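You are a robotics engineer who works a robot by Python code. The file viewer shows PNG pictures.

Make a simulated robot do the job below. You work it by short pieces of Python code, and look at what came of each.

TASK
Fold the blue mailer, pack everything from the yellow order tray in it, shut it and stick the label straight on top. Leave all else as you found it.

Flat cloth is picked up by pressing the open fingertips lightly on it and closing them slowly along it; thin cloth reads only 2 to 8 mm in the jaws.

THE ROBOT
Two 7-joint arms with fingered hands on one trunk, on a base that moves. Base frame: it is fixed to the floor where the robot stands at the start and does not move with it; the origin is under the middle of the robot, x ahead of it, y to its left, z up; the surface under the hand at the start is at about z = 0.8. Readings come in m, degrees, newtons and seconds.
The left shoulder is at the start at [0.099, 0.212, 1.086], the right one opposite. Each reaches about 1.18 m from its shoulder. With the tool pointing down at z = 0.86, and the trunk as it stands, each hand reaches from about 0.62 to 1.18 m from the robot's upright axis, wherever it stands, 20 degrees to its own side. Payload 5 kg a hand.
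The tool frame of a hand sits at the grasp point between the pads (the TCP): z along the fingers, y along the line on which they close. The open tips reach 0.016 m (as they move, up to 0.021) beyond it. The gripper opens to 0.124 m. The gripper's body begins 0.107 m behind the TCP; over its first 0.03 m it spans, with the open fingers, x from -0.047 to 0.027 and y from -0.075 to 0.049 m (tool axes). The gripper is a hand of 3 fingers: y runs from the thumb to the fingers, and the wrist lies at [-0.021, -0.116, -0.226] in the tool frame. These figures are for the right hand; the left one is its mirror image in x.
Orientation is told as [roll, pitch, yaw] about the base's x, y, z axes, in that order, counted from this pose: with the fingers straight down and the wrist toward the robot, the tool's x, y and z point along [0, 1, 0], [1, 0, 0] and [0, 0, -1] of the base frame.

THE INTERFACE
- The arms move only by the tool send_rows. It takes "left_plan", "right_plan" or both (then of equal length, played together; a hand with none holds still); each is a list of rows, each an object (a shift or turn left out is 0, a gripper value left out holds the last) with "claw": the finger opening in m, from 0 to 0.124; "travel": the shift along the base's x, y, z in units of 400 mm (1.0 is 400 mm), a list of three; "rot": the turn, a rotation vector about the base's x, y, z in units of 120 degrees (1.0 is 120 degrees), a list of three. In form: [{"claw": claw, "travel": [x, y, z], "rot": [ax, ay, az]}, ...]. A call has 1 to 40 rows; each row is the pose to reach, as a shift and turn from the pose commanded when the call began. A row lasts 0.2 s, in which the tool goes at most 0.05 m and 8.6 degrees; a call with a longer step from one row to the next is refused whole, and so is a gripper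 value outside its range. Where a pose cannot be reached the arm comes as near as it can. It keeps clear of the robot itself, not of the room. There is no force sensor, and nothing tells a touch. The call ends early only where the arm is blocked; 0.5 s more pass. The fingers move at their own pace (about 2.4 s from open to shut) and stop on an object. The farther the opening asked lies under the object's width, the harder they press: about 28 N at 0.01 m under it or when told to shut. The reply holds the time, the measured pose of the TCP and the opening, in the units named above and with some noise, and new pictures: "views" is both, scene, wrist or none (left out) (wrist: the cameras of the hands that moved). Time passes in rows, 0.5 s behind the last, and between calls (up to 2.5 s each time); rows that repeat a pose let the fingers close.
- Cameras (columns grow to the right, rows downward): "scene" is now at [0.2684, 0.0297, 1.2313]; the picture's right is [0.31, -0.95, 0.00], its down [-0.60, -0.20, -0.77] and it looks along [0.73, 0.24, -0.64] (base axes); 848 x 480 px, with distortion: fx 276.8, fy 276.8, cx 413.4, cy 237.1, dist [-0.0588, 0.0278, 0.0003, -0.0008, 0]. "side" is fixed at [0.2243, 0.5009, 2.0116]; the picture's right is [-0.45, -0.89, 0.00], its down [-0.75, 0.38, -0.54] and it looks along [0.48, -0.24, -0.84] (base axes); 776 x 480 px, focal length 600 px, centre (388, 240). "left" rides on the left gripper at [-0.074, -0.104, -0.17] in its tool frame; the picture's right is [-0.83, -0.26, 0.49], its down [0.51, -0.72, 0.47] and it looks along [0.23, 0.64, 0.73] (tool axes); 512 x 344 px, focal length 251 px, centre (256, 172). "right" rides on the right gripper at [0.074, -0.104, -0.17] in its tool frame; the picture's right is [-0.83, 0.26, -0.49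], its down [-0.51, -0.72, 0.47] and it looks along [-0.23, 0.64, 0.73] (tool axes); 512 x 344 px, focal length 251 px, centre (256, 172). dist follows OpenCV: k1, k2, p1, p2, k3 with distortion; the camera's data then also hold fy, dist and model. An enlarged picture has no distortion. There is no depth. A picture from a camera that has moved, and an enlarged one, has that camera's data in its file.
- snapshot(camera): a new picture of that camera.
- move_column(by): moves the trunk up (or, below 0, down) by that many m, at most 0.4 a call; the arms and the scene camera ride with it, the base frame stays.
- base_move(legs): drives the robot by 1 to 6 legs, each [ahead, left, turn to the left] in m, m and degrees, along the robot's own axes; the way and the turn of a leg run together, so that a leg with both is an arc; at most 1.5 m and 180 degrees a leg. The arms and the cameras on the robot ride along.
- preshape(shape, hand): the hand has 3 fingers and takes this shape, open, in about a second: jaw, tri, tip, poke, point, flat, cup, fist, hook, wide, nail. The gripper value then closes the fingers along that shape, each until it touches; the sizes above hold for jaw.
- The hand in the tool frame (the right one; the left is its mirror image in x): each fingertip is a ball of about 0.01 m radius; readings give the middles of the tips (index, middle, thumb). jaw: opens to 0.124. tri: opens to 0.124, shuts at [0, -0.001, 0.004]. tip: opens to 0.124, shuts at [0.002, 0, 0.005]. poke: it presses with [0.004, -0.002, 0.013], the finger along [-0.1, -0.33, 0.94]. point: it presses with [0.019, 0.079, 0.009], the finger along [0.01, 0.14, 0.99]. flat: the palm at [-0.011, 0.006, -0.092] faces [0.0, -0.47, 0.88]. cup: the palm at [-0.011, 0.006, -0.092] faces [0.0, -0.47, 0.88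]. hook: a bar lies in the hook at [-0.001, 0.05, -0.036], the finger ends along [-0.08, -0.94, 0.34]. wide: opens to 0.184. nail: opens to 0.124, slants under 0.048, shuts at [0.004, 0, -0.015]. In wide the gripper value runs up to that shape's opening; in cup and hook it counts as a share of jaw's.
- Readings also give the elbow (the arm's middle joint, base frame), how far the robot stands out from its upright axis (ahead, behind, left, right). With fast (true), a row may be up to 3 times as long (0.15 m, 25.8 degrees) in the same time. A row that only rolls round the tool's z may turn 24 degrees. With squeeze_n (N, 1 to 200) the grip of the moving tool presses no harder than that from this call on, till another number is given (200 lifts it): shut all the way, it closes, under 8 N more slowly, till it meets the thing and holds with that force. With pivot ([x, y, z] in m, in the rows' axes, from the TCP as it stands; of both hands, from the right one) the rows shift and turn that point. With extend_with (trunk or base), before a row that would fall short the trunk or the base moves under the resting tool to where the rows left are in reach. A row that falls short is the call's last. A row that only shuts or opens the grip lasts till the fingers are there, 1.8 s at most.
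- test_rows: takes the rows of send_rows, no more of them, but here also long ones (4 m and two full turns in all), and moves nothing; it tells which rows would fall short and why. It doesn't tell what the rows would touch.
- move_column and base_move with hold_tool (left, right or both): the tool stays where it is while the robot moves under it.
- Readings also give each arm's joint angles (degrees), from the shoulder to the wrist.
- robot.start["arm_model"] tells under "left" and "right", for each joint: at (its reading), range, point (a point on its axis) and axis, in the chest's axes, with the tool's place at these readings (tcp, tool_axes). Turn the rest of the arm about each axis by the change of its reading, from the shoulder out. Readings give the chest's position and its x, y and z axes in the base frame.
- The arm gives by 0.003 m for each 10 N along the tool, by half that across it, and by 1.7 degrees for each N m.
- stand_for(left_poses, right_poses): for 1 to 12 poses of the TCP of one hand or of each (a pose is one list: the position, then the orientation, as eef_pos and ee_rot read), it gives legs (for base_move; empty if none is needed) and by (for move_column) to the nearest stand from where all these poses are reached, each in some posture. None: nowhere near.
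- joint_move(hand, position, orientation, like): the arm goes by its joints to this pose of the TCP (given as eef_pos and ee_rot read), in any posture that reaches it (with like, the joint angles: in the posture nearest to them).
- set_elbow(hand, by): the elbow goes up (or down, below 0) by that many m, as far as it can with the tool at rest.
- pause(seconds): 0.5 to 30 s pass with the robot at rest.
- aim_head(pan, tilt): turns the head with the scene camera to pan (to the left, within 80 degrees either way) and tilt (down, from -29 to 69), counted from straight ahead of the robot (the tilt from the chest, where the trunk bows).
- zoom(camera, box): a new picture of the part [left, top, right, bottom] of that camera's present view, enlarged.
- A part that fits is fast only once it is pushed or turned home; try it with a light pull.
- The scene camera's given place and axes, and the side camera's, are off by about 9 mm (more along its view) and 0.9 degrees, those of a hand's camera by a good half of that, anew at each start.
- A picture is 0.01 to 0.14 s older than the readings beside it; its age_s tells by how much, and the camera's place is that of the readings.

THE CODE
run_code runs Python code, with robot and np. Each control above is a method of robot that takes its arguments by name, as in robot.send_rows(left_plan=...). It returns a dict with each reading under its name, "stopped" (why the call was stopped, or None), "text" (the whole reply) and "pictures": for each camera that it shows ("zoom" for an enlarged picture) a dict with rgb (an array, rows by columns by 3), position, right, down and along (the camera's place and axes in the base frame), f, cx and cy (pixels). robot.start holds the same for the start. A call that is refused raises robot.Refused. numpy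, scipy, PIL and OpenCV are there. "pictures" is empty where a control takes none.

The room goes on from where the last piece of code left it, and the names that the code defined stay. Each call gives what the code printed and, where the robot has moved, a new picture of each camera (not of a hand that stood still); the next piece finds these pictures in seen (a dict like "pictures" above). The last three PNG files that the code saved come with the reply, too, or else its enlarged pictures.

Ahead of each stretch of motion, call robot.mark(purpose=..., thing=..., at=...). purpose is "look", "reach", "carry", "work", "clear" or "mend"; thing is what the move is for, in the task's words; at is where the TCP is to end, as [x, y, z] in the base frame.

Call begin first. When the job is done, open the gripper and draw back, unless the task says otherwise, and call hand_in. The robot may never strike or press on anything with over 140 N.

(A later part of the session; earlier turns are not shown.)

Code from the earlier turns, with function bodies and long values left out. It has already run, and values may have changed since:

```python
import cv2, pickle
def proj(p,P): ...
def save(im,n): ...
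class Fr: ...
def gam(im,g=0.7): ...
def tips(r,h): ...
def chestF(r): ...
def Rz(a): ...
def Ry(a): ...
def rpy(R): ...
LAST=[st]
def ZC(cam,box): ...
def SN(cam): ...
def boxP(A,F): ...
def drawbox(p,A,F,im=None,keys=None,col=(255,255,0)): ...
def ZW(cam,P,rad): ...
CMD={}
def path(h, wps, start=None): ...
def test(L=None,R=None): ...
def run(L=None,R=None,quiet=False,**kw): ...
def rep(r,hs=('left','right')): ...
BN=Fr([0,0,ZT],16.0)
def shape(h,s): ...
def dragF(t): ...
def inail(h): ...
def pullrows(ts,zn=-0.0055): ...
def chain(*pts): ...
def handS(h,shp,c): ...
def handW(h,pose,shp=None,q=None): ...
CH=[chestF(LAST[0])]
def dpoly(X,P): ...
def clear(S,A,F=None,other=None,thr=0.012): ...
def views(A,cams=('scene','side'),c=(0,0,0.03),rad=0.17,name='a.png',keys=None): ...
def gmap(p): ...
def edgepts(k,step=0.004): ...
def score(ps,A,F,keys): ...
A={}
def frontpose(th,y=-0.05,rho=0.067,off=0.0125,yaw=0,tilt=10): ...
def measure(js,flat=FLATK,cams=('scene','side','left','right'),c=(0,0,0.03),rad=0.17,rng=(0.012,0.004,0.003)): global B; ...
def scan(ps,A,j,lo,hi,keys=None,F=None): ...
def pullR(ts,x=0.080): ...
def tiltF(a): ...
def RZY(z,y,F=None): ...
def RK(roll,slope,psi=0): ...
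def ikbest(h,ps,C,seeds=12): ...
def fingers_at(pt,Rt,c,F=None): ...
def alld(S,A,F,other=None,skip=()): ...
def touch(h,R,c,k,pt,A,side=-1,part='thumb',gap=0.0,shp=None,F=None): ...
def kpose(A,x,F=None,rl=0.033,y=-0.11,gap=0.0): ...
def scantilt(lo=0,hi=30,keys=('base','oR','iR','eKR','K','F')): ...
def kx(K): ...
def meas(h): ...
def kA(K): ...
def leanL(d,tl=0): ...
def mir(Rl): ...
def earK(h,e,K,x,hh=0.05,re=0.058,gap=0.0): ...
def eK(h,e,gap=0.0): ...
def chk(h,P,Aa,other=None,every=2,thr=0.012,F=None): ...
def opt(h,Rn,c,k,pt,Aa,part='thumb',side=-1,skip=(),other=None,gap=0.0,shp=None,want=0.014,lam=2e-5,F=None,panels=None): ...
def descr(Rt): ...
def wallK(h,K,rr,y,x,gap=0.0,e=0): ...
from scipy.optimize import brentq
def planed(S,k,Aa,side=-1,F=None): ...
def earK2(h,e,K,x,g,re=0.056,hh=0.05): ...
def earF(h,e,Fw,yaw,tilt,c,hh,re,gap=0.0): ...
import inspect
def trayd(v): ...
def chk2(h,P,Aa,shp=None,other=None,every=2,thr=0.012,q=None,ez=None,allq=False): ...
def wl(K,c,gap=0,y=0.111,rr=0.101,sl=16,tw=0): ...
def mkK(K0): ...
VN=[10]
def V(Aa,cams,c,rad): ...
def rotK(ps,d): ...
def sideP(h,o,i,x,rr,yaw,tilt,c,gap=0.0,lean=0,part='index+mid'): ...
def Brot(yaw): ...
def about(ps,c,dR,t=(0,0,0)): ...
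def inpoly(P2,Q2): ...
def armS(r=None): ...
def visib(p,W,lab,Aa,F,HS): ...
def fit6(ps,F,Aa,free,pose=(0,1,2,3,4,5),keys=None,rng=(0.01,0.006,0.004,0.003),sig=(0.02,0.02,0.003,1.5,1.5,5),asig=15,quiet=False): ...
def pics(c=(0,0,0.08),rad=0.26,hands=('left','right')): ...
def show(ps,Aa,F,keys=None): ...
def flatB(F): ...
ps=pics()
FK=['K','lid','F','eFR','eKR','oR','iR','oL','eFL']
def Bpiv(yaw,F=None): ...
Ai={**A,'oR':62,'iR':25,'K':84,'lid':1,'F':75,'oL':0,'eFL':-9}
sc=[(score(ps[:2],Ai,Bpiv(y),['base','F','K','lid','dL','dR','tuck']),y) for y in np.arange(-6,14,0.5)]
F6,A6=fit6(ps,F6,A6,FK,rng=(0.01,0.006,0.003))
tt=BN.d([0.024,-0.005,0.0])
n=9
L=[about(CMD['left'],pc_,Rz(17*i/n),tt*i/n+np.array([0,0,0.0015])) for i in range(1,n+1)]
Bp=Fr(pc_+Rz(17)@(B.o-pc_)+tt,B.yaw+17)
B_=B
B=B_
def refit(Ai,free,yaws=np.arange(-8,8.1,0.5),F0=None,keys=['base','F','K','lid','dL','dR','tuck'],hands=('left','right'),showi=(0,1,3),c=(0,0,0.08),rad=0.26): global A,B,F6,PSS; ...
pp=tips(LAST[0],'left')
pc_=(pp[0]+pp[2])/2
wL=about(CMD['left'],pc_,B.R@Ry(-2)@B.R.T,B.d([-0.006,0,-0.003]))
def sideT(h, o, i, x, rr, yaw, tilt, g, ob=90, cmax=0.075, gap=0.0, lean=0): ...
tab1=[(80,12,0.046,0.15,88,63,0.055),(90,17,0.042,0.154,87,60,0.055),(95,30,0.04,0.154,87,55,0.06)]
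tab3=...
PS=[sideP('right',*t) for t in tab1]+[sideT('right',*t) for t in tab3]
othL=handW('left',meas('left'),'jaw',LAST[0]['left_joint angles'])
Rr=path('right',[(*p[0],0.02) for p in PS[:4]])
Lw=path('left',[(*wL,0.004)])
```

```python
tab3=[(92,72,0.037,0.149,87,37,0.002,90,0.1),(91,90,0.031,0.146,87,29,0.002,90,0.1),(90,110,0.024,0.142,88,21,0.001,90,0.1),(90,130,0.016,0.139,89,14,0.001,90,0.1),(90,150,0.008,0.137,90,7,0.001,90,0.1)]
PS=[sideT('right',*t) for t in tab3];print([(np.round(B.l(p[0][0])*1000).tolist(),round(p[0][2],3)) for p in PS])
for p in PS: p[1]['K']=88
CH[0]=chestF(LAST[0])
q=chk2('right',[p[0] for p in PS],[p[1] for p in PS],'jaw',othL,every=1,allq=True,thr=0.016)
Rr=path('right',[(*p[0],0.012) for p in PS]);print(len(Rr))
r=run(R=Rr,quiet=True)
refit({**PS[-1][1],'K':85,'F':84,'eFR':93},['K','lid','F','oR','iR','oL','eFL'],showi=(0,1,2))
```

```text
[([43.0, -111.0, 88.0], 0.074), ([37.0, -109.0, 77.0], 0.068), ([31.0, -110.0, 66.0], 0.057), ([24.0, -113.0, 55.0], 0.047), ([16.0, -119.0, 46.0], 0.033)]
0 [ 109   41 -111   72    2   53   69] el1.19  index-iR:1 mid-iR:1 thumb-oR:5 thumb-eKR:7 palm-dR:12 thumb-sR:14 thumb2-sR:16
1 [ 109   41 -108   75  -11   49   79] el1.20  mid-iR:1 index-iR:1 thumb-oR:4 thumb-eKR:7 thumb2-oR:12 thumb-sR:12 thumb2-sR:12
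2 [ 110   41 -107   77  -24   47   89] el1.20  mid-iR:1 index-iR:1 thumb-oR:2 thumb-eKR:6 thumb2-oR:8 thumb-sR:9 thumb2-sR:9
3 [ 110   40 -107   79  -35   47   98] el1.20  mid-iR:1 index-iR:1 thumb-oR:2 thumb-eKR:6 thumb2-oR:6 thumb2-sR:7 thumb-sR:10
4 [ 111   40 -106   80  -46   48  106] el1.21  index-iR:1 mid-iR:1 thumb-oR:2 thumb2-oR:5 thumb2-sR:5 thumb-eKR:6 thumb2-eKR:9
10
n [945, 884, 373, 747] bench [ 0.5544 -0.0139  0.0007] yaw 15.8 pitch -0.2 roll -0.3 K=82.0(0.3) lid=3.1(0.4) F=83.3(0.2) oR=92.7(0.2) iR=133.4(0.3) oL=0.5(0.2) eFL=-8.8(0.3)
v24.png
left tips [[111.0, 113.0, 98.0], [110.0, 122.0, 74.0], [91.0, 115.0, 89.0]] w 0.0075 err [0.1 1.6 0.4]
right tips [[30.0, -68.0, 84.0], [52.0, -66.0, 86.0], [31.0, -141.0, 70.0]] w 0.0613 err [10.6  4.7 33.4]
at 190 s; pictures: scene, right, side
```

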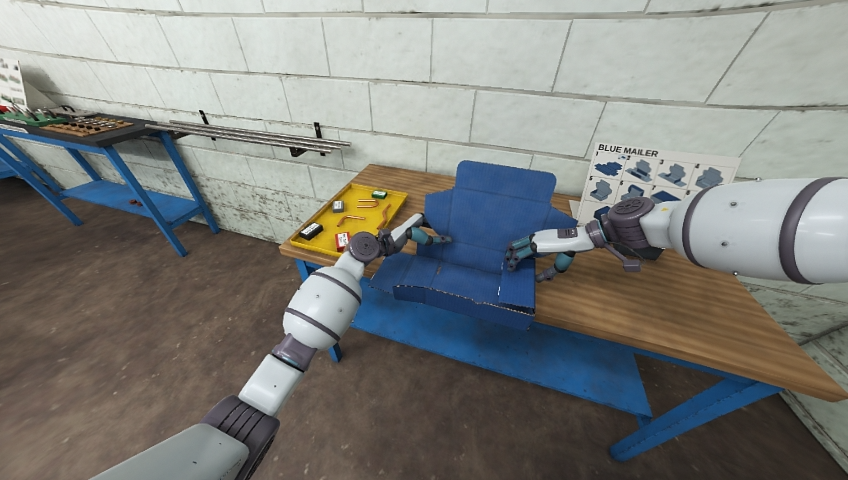

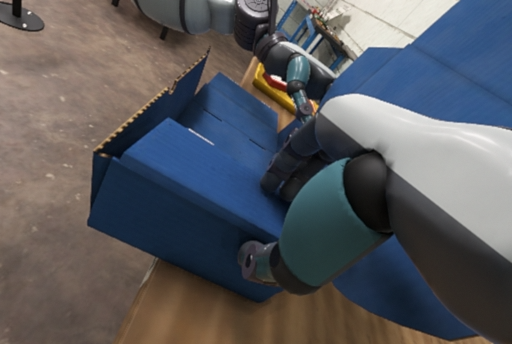

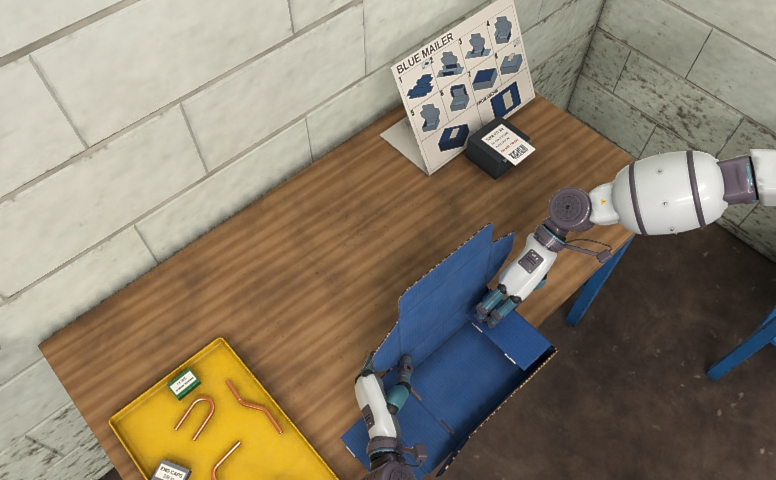

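View /workdir/runs/start0/v24.png

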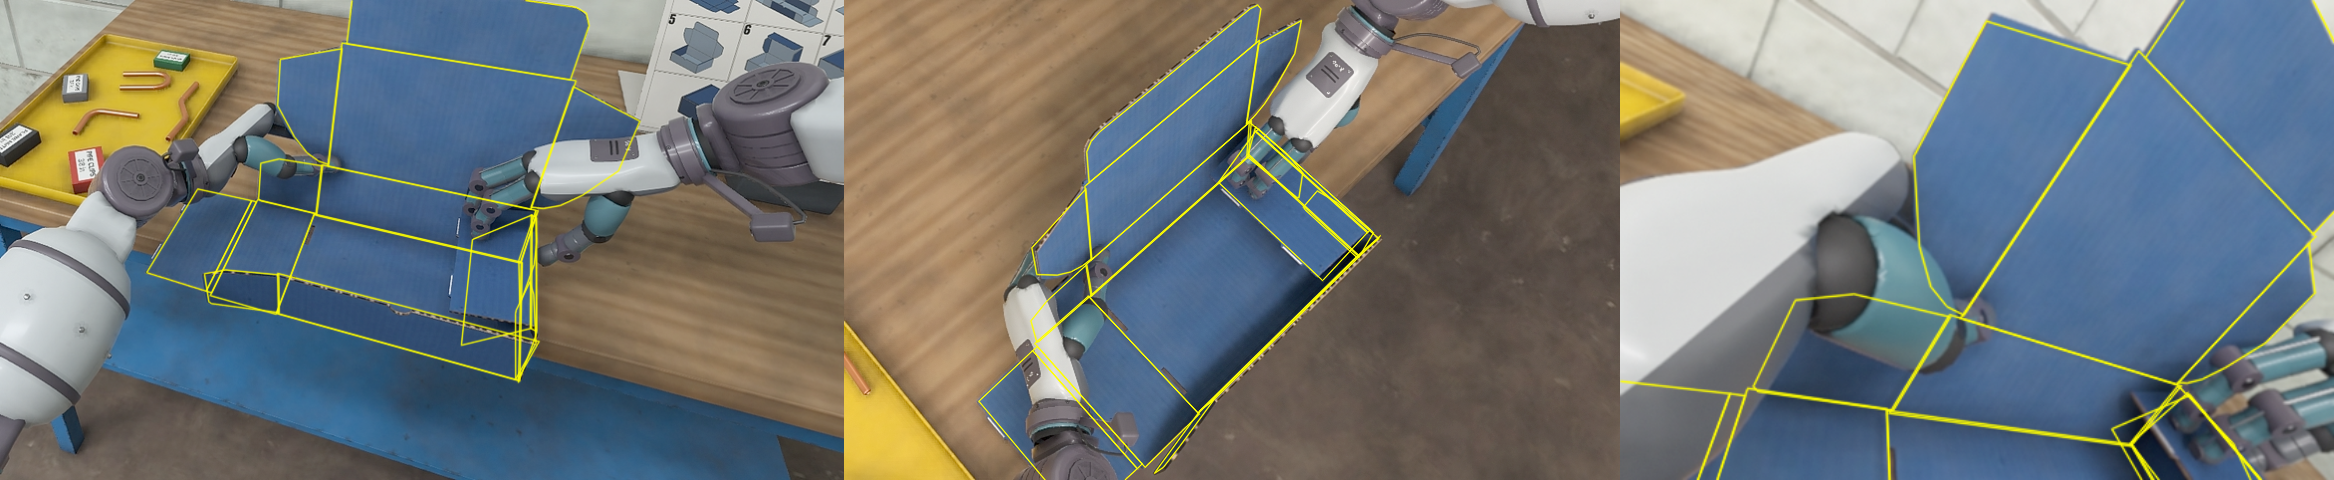

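```python
print(r['text'][:1500]);rep(r)
p1=ZW('scene',B.w([-0.02,-0.11,0.05]),0.07);p2=ZW('side',B.w([-0.02,-0.11,0.05]),0.09)
pl=SN('left');pr=SN('right')
uv=proj(pl,B.w([0.03,-0.11,0.05]))[0];print(uv)
p3=ZC('left',[int(min(512-150,max(0,uv[0]-75))),int(min(344-100,max(0,uv[1]-50))),int(min(512,max(150,uv[0]+75))),int(min(344,max(100,uv[1]+50)))])
p4=ZC('right',[70,60,300,230])
save(np.vstack([np.hstack([cv2.resize(gam(p['rgb'],0.55),(800,480)) for p in pp_]) for pp_ in((p1,p2),(p3,p4))]),'w1.png')
```

```text
t: 189.7
left_eef_pos: [0.592, 0.277, 0.8897]
left_ee_rot: [-69.3, -11.8, 25.2]
left_gripper_width: 0.0075
left_shape: jaw
left_fingertips: [[-0.0094, 0.0212, 0.0043], [0.016, 0.0166, 0.0036], [-0.0023, 0.0004, 0.0015]]
left_joint angles: [45.0, 19.7, -7.3, 89.5, 77.2, -41.0, 14.7]
left_elbow: [-0.0375, 0.3396, 0.836]
right_eef_pos: [0.5992, 0.0383, 0.8813]
right_ee_rot: [-1.4, -12.6, 104.7]
right_gripper_width: 0.0613
right_shape: jaw
right_fingertips: [[0.0036, 0.0472, 0.0042], [-0.018, 0.0496, 0.0028], [0.0012, -0.0268, 0.0013]]
right_joint angles: [125.5, 36.1, -128.7, 81.0, -12.8, 40.3, 85.8]
right_elbow: [0.4092, -0.4052, 1.2952]
right joints allow a turn about the tool's z of: [40.0, -300.0]
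trunk travel left (down, up): [-0.445, 0.119]
robot x, y, heading: [-0.1768, -0.0852, 16.2]
stands out: [0.897, 0.26, 0.459, 0.567]
chest position: [-0.1306, -0.0711, 1.2605]
chest axes: [[0.8634, 0.2493, -0.4386], [-0.2777, 0.9607, -0.0006], [0.4212, 0.1224, 0.8987]]
head pan, tilt: [18.2, 39.4]
t 189.7
  left box [ 90.6 117.3  87.5] err [0.1 1.6 0.4] 0.4deg w 0.0075 q [ 45.  20.  -7.  90.  77. -41.  15.] el [-0.04  0.34  0.84]
     tips [[110.8, 113.2, 99.0], [109.5, 122.7, 75.0], [91.0, 115.1, 89.2]] tool [[-9.4, 21.2, 4.3], [16.0, 16.6, 3.6], [-2.3, 0.4, 1.5]]
  right box [  32.6 -114.4   79.1] err [10.6  4.7 33.4] 6.2deg w 0.0613 q [ 126.   36. -129.   81.  -13.   40.   86.] el [ 0.41 -0.41  1.3 ]
     tips [[30.0, -67.3, 85.2], [51.6, -65.8, 87.6], [30.9, -140.2, 72.0]] tool [[3.6, 47.2, 4.2], [-18.0, 49.6, 2.8], [1.2, -26.8, 1.3]]
[416.1286 342.1442]
at 190 s; pictures: w1.png
```

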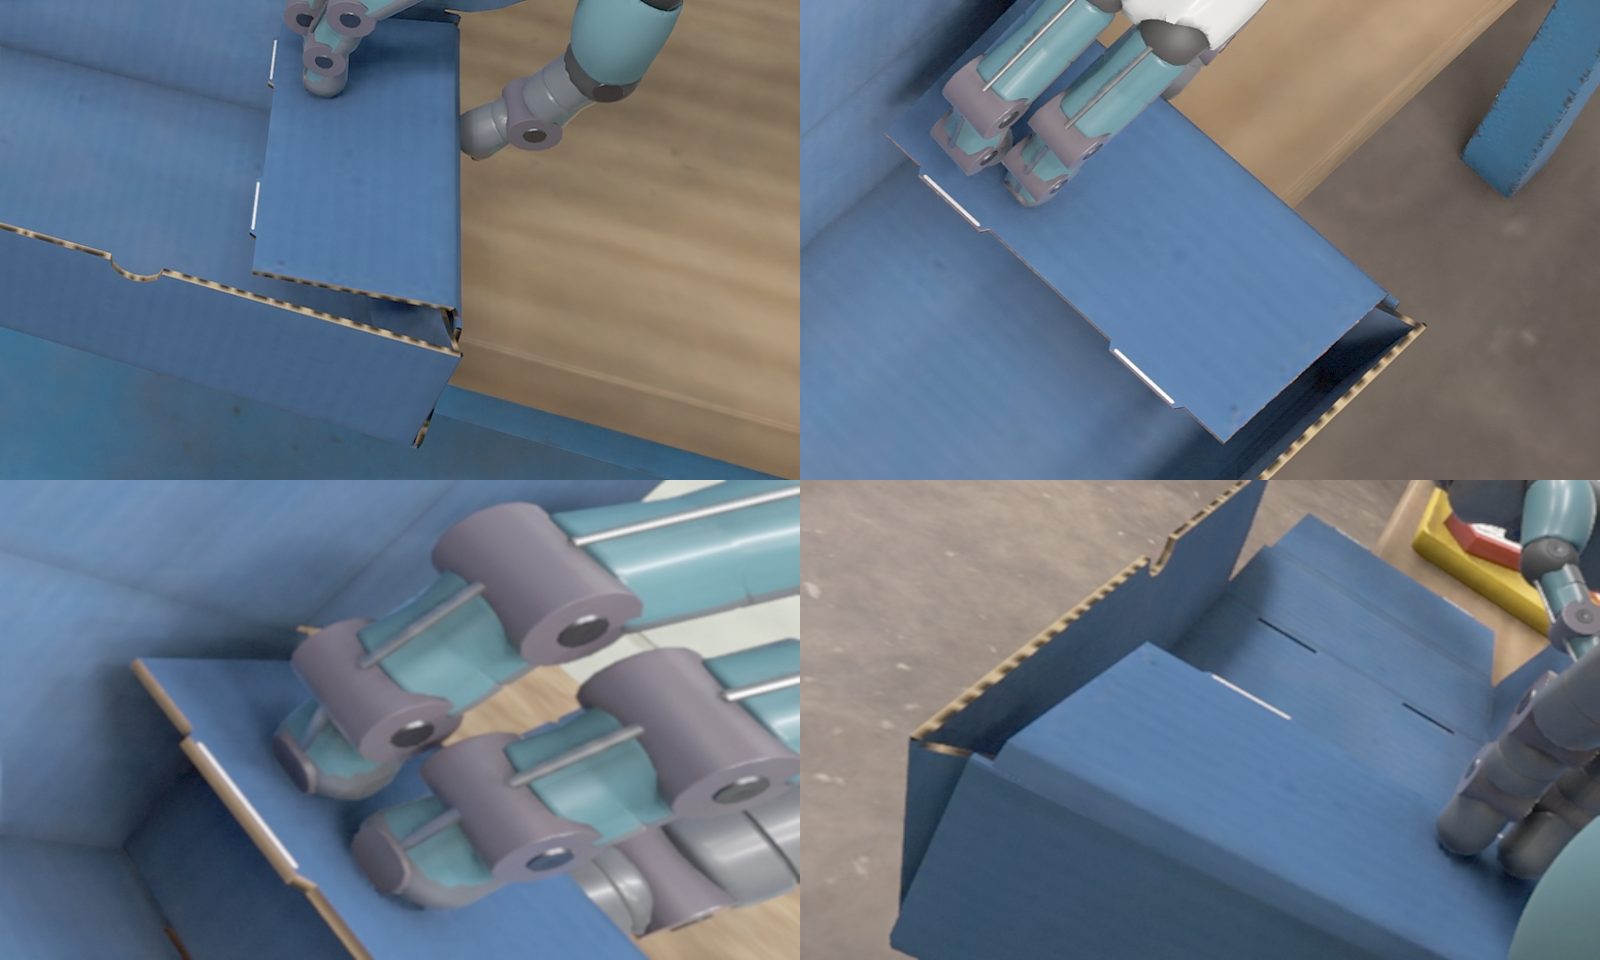

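```python
z=robot.test_rows(right_plan=[{'travel':[0,0,0]}]);print(z['text'])
print(np.round(tips(LAST[0],'right'),3),CMD['right'][0],rpy(CMD['right'][1]))
print(np.round(CMD['right'][0]+np.array(LAST[0]['right_fingertips'])@CMD['right'][1].T,3))
ps=[p1,p2,SN('left'),SN('right'),PSS[0],PSS[1]]
F6,A6=fit6(ps,F6,{**A,'iR':100,'oR':91,'F':80},['K','lid','F','oR','iR'],rng=(0.012,0.008,0.005,0.003),keys=['base','F','K','lid','oR','iR','sR','oL','iL','dR','dL','tuck'])
show([p1,p2,ps[3]],A6,F6)
```

```text
every row is in reach
right fingertips at the last pose, as now bent (base frame): [[0.571, 0.075, 0.85], [0.592, 0.084, 0.85], [0.596, 0.007, 0.843]]
[[0.584 0.083 0.887]
 [0.604 0.09  0.89 ]
 [0.605 0.013 0.874]] [0.5903 0.0309 0.8479] [  0.      -7.     106.7057]
[[0.573 0.075 0.85 ]
 [0.593 0.084 0.851]
 [0.597 0.005 0.843]]
n [321, 230, 371, 613, 846, 804] bench [ 0.5545 -0.0137  0.0007] yaw 15.8 pitch -0.3 roll -0.3 K=82.3(0.3) lid=2.6(0.4) F=83.0(0.2) oR=92.1(0.2) iR=95.7(0.4)
v25.png
at 190 s; pictures: scene, side
```

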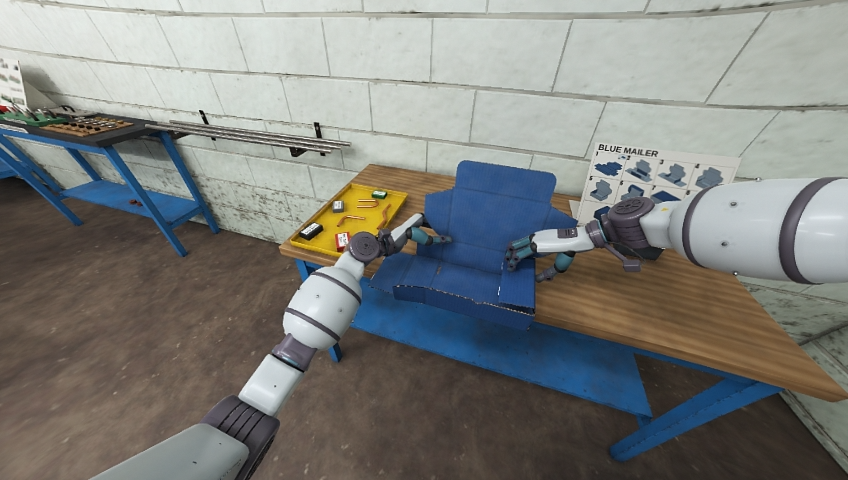

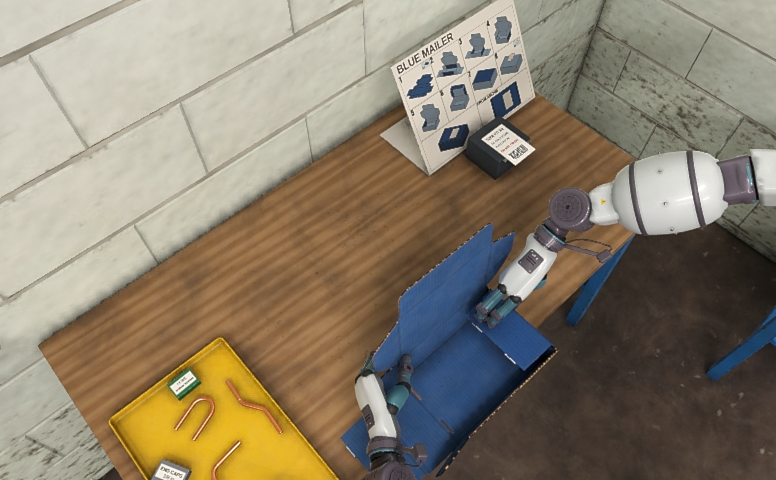

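View /workdir/runs/start0/v25.png

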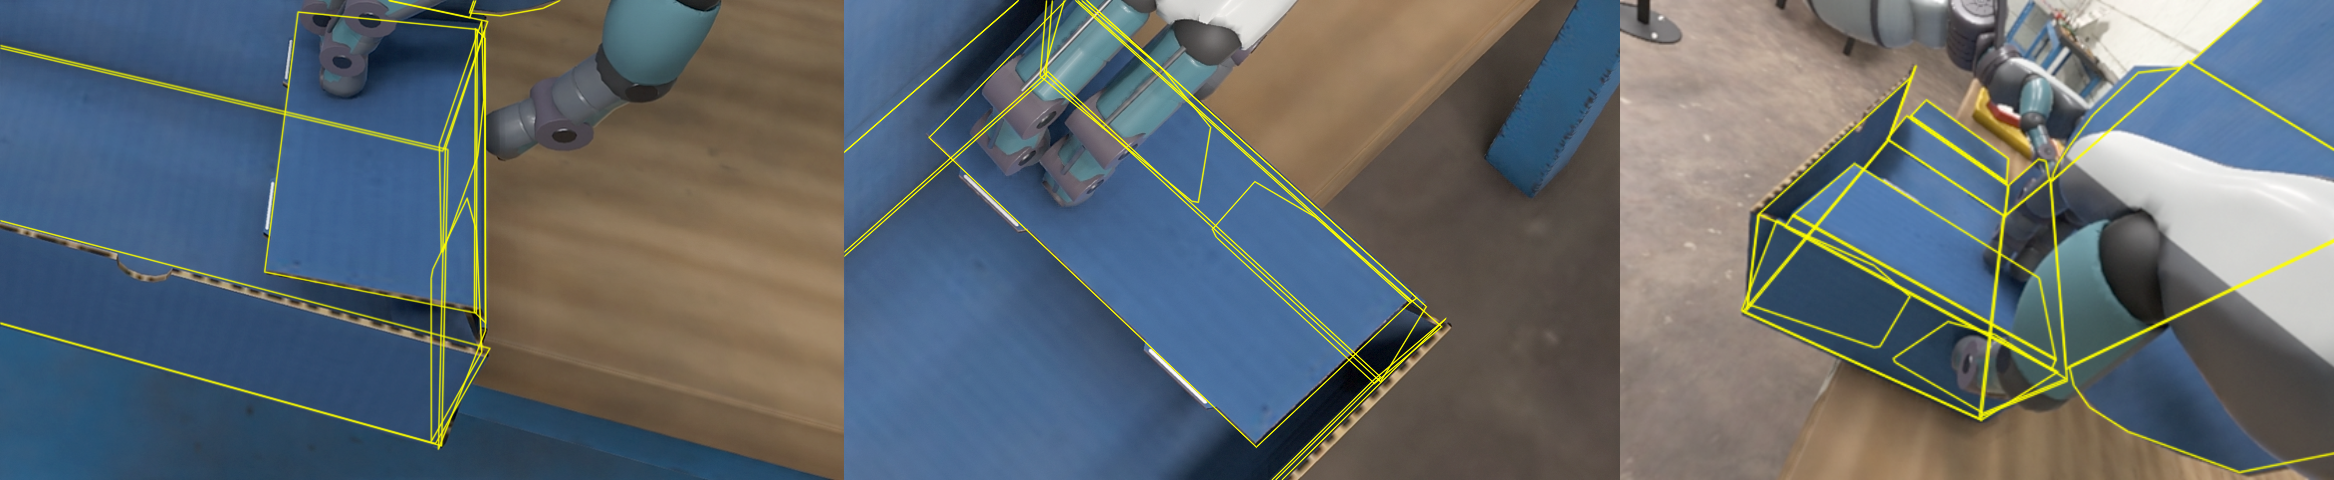

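```python
def crop(p,P,rad,size=640,g=0.45):
    uv=proj(p,P)[0];d=(np.array(P)-p['position'])@p['along'];k=size/2/(p['f']*rad/d)
    M=np.array([[k,0,size/2-k*uv[0]+0.5*(k-1)],[0,k,size/2-k*uv[1]+0.5*(k-1)]]);q={a:b for a,b in p.items() if a!='g'}
    q['rgb']=cv2.warpAffine(p['rgb'],M,(size,size),flags=cv2.INTER_CUBIC);q['f']=p['f']*k;q['fy']=p.get('fy',p['f'])*k;q['cx']=size/2+k*(p['cx']-uv[0]);q['cy']=size/2+k*(p['cy']-uv[1])
    return q
def ZA(cam,P,rad):
    p=SN(cam);uv=proj(p,P)[0];d=(np.array(P)-p['position'])@p['along'];h,w=p['rgb'].shape[:2]
    hh=max(p['f']*rad/d,h/12);ww=min(hh*w/h,w/2);hh=min(hh,h/2);u=np.clip(uv[0],ww,w-ww);v=np.clip(uv[1],hh,h-hh)
    return ZC(cam,[int(u-ww),int(v-hh),int(u+ww),int(v+hh)])
def boost(im):
    f=im.astype(np.float32);l=cv2.GaussianBlur(f.mean(2),(0,0),25)[...,None];return np.clip(255*(f/(l*2.2+12))**0.9,0,255).astype(np.uint8)
def close(specs,Aa=None,F=None,keys=None,size=560,fn=None):
    ims=[]
    for cam,P,rad in specs:
        W=(F or B).w(P);q=crop(ZA(cam,W,rad),W,rad,size);im=(fn or (lambda x:gam(x,0.55)))(q['rgb'])
        ims.append(drawbox(q,Aa,F or B,im,keys=keys) if Aa is not None else im)
    rws=[np.hstack(ims[i:i+3]) for i in range(0,len(ims),3)] if len(ims)>4 else [np.hstack(ims)]
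    VN[0]+=1;n='v%d.png'%VN[0];save(np.vstack(rws),n);print(n)
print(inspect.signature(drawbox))
close([('scene',[-0.088,-0.11,0.07],0.04),('side',[-0.088,-0.11,0.07],0.05),('right',[-0.088,-0.115,0.075],0.035),('scene',[0.085,-0.11,0.07],0.05),('side',[0.07,-0.1,0.04],0.06),('left',[0.07,-0.11,0.04],0.06)],F=F6,fn=boost)
```

```text
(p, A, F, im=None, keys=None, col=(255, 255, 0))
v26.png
at 190 s; pictures: v26.png
```

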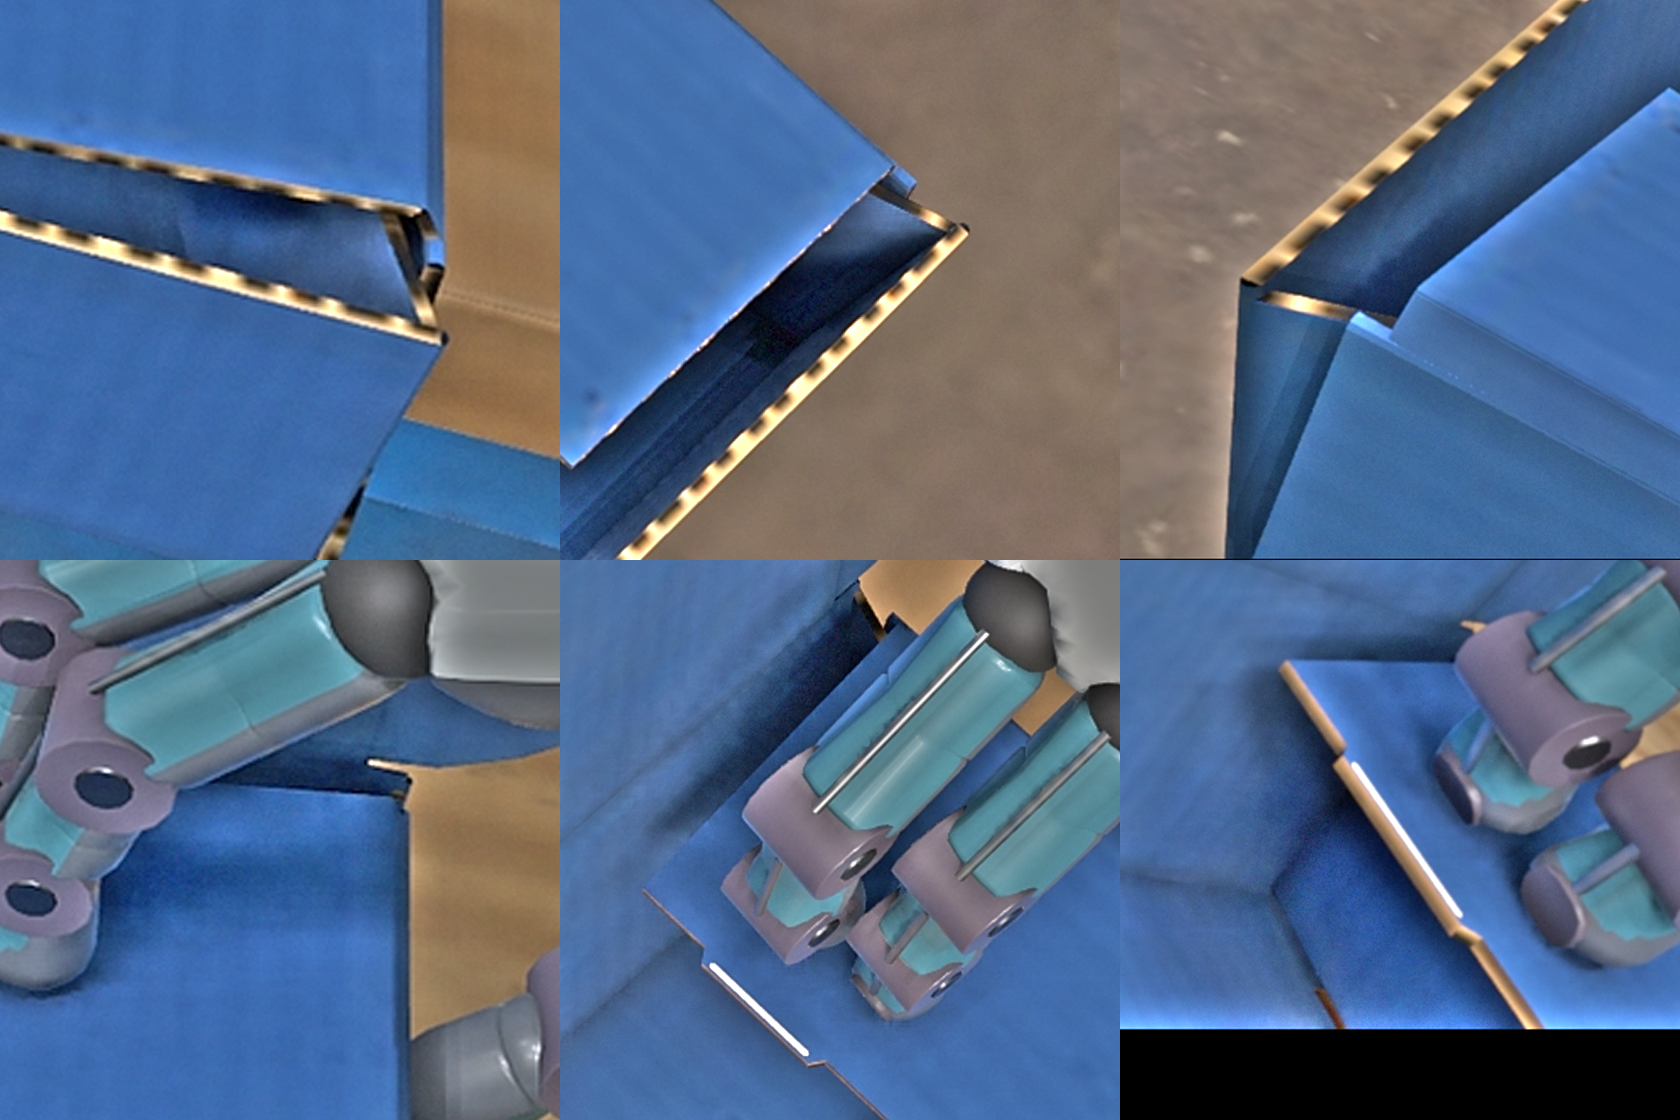

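```python
B=flatB(F6);A.update(A6)
pz=sideT('right',88,80,0.03,0.147,88,30,0.001,87,0.1);print(np.round(B.l(pz[0][0])*1000),pz[0][2])
m=meas('right')
Rr=path('right',[(m[0],m[1],0.062,0.02),(*pz[0],0.008)]);print(len(Rr))
robot.mark(purpose='mend',thing='right inner wall of the mailer',at=list(map(float,pz[0][0])))
r=run(R=Rr,quiet=True)
refit({**pz[1],'eFR':108},['K','lid','F','oR','iR','eFR'],showi=(0,1,3),yaws=[0])
close([('scene',[-0.088,-0.11,0.07],0.04),('side',[-0.088,-0.11,0.07],0.05),('right',[-0.088,-0.115,0.075],0.035)],A,F=F6,fn=boost,keys=['eFR','F','oR'])
```

```text
[  37. -114.   91.] 0.06335940387382547
7
n [998, 881, 390, 546] bench [ 0.558  -0.0139  0.0002] yaw 15.4 pitch -0.5 roll -0.3 K=82.5(0.3) lid=2.0(0.4) F=83.3(0.2) oR=85.1(0.2) iR=87.5(0.4) eFR=101.7(2.0)
v27.png
left tips [[108.0, 113.0, 96.0], [108.0, 123.0, 74.0], [89.0, 116.0, 89.0]] w 0.0075 err [2.1 1.3 0.2]
right tips [[26.0, -78.0, 106.0], [50.0, -78.0, 107.0], [32.0, -149.0, 65.0]] w 0.0633 err [-1.5 -1.5 -0.4]
v28.png
at 192 s; pictures: scene, right, side, v28.png
```

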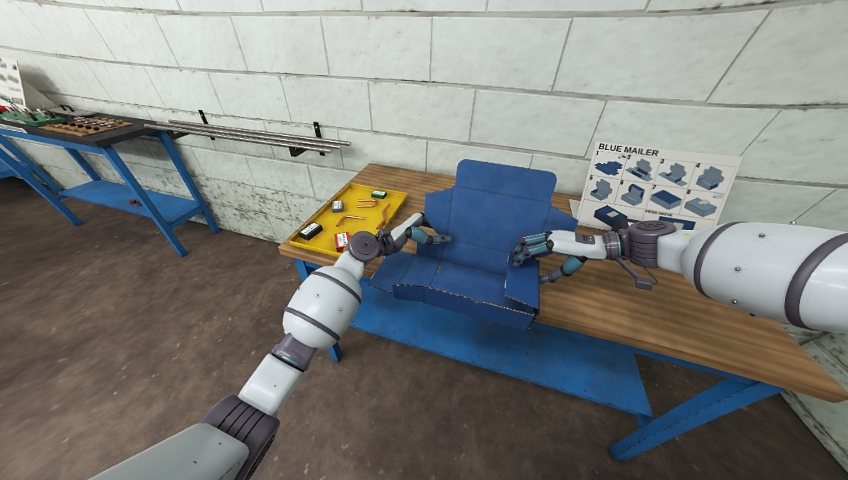

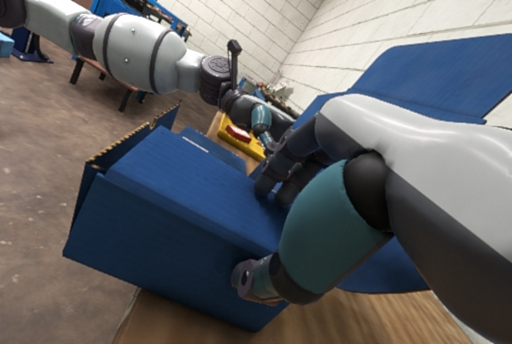

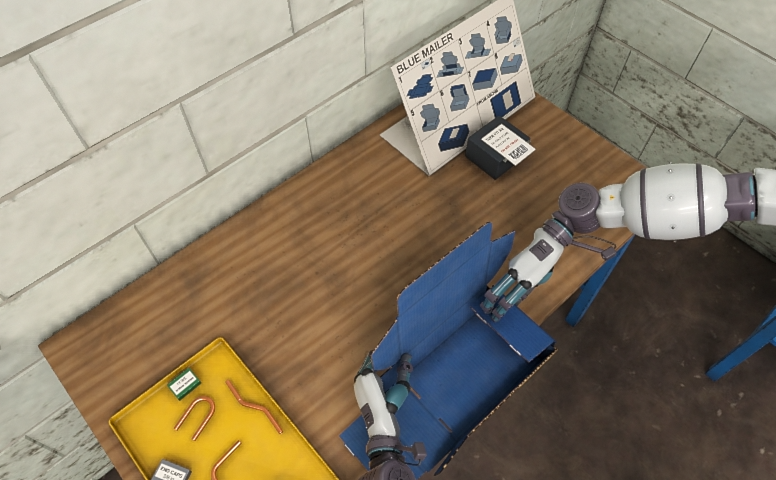

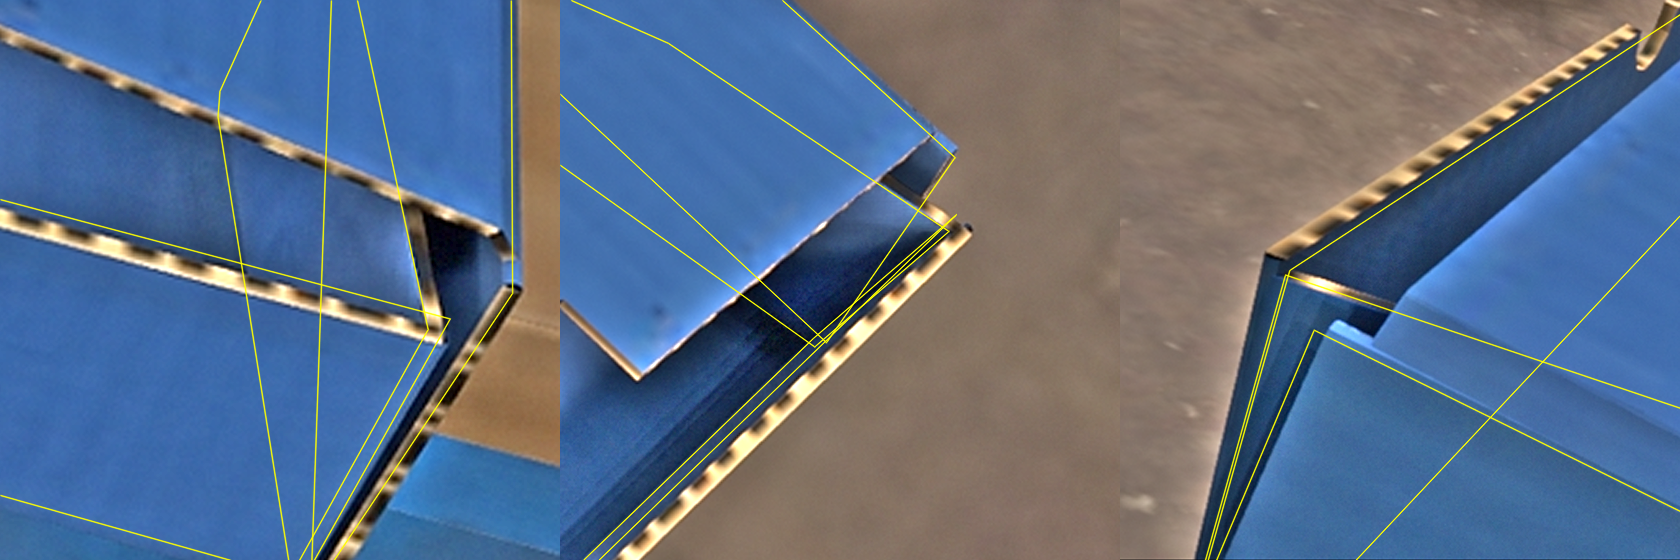

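View /workdir/runs/start0/v28.png

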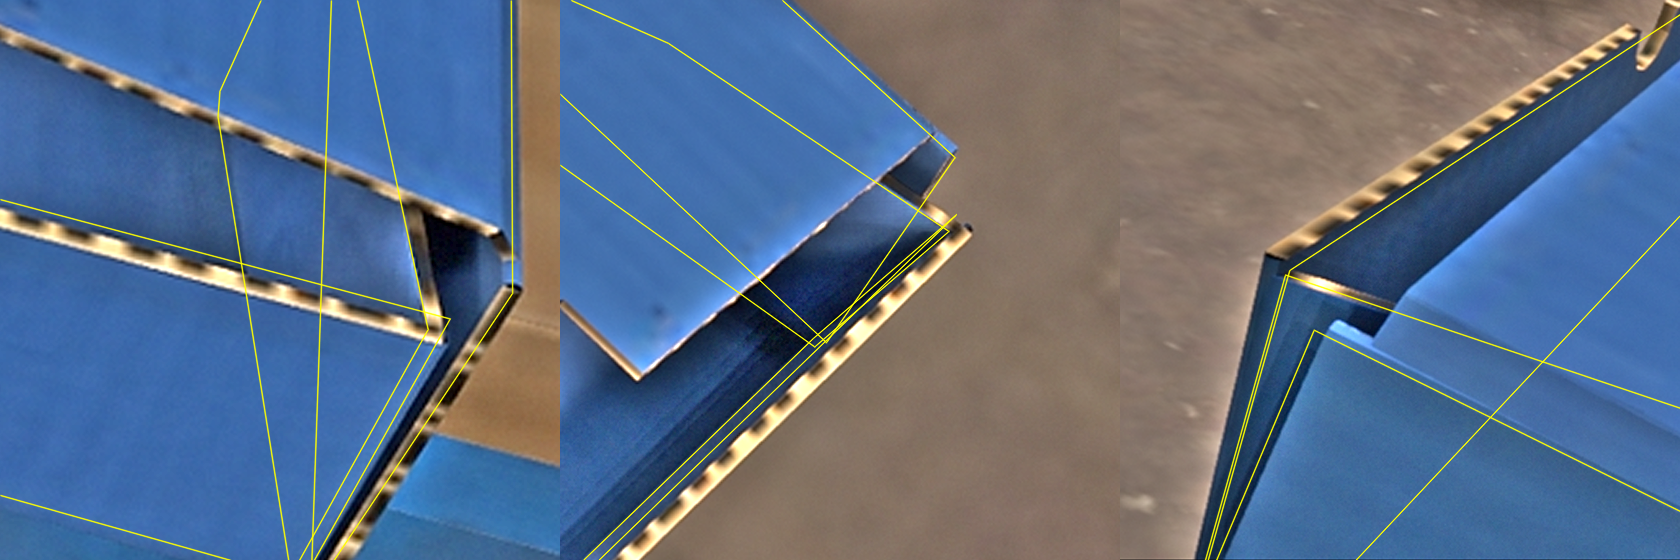

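```python
B=Fr(B.o+B.d([-0.001,0,0]),B.yaw+0.2)
tab3=[(87.5,95,0.027,0.146,88,27,0.0,87.5,0.1),(88,104,0.026,0.145,88,24,0.0,88,0.1),(88,113,0.025,0.144,88,21,0.0,88,0.1)]
PS=[sideT('right',*t) for t in tab3];print([(np.round(B.l(p[0][0])*1000).tolist(),round(p[0][2],3)) for p in PS])
robot.mark(purpose='work',thing='right inner wall of the mailer',at=list(map(float,PS[-1][0][0])))
r=run(R=path('right',[(*p[0],0.008) for p in PS]),quiet=True)
refit({**PS[-1][1],'eFR':102,'F':85,'iR':108},['K','lid','F','oR','iR'],showi=(0,1,3),yaws=[0])
close([('scene',[-0.088,-0.11,0.07],0.04),('side',[-0.088,-0.11,0.07],0.05),('right',[-0.088,-0.115,0.075],0.035)],A,F=F6,fn=boost,keys=['eFR','F','oR'])
```

```text
[([34.0, -112.0, 79.0], 0.062), ([33.0, -111.0, 71.0], 0.06), ([32.0, -111.0, 65.0], 0.057)]
n [960, 881, 314, 695] bench [ 0.5579 -0.0131  0.0013] yaw 15.6 pitch -0.4 roll -0.2 K=83.5(0.3) lid=1.4(0.4) F=85.9(0.2) oR=90.1(0.2) iR=109.1(0.5)
v29.png
left tips [[107.0, 112.0, 96.0], [107.0, 122.0, 74.0], [88.0, 115.0, 88.0]] w 0.0075 err [0.7 1.5 1. ]
right tips [[23.0, -76.0, 72.0], [47.0, -74.0, 74.0], [28.0, -143.0, 47.0]] w 0.0554 err [-2.8  0.5  1.1]
v30.png
at 194 s; pictures: scene, right, side, v30.png
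```

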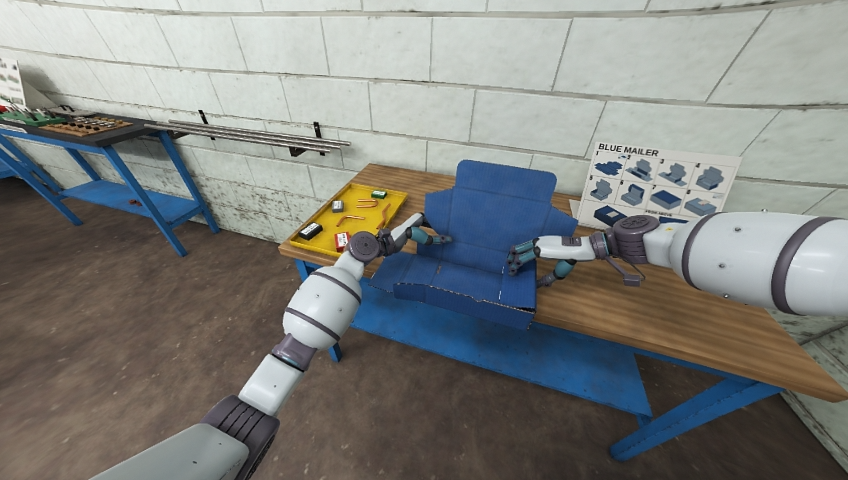

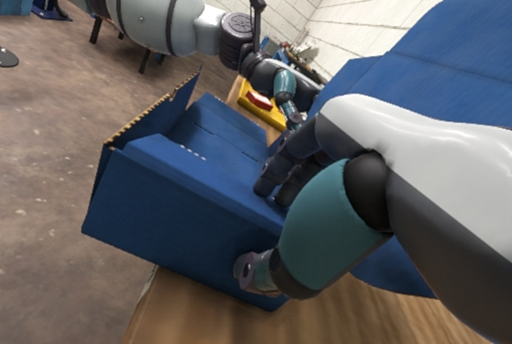

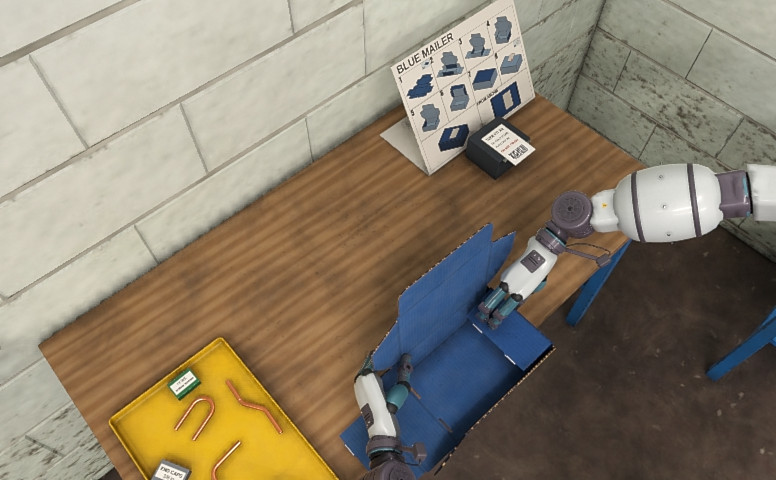

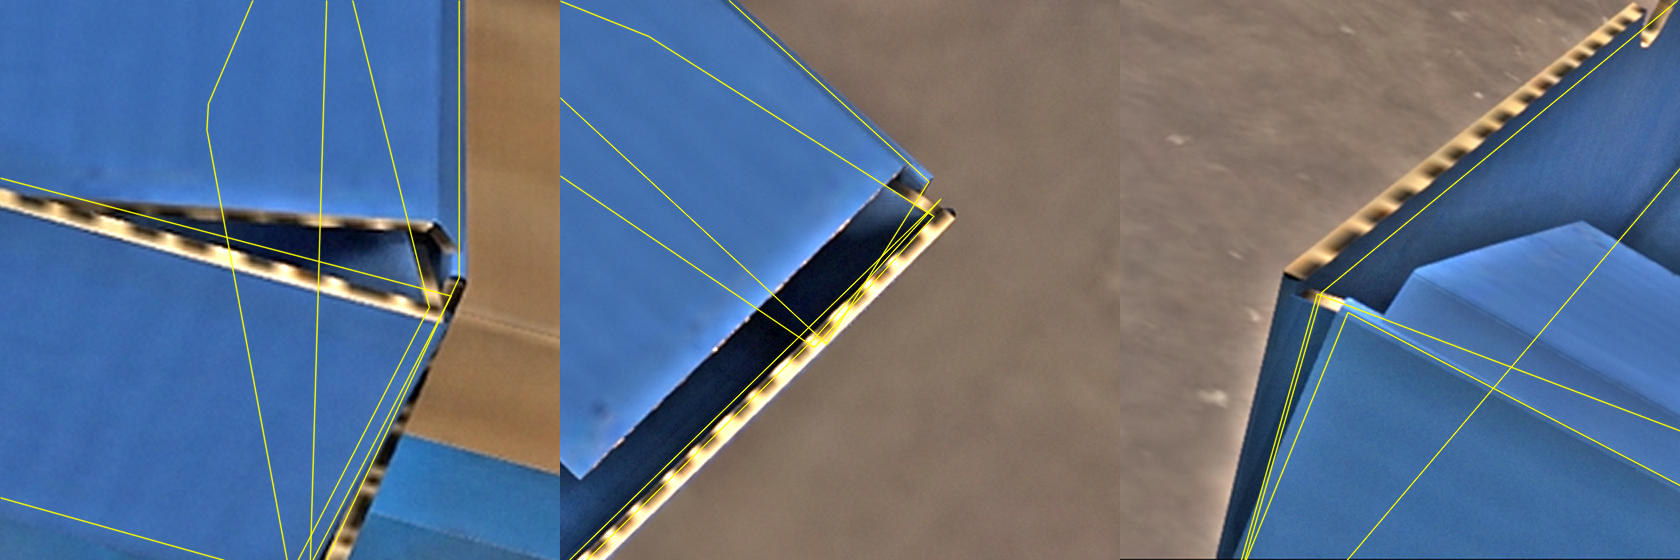

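```python
tab3=[(88.5,120,0.024,0.144,88,19,0.001,88,0.1),(88.5,128,0.023,0.143,88,16,0.001,88,0.1),(88.5,136,0.022,0.142,89,13,0.001,88,0.1)]
PS=[sideT('right',*t) for t in tab3];print([(np.round(B.l(p[0][0])*1000).tolist(),round(p[0][2],3)) for p in PS])
pp=tips(LAST[0],'left');pc_=(pp[0]+pp[2])/2
wL=about(CMD['left'],pc_,B.R@Ry(-2)@B.R.T,B.d([-0.006,0,0.001]))
Rr=path('right',[(*p[0],0.008) for p in PS]);Lw=path('left',[(*wL,0.004)])
r=run(L=Lw+[Lw[-1]]*(len(Rr)-len(Lw)),R=Rr,quiet=True)
refit({**PS[-1][1],'eFR':96,'F':87,'iR':130,'K':86},['K','lid','F','oR','iR'],showi=(0,1,3),yaws=[0])
close([('scene',[-0.07,-0.1,0.06],0.06),('side',[0,-0.11,0.05],0.12),('right',[-0.088,-0.115,0.075],0.05)],A,F=F6,fn=boost,keys=['iR','F','oR'])
```

```text
[([31.0, -112.0, 59.0], 0.056), ([30.0, -113.0, 54.0], 0.051), ([30.0, -115.0, 50.0], 0.046)]
n [931, 865, 355, 676] bench [ 0.556  -0.0128  0.0009] yaw 16.0 pitch -0.5 roll -0.2 K=86.6(0.3) lid=0.2(0.4) F=88.1(0.2) oR=89.2(0.2) iR=129.8(0.4)
v31.png
left tips [[104.0, 110.0, 96.0], [105.0, 120.0, 75.0], [85.0, 114.0, 87.0]] w 0.0076 err [1.  0.8 0.3]
right tips [[22.0, -80.0, 54.0], [47.0, -78.0, 52.0], [29.0, -145.0, 39.0]] w 0.0482 err [-1.5  1.9  1.2]
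v32.png
at 195 s; pictures: scene, right, left, side, v32.png
```

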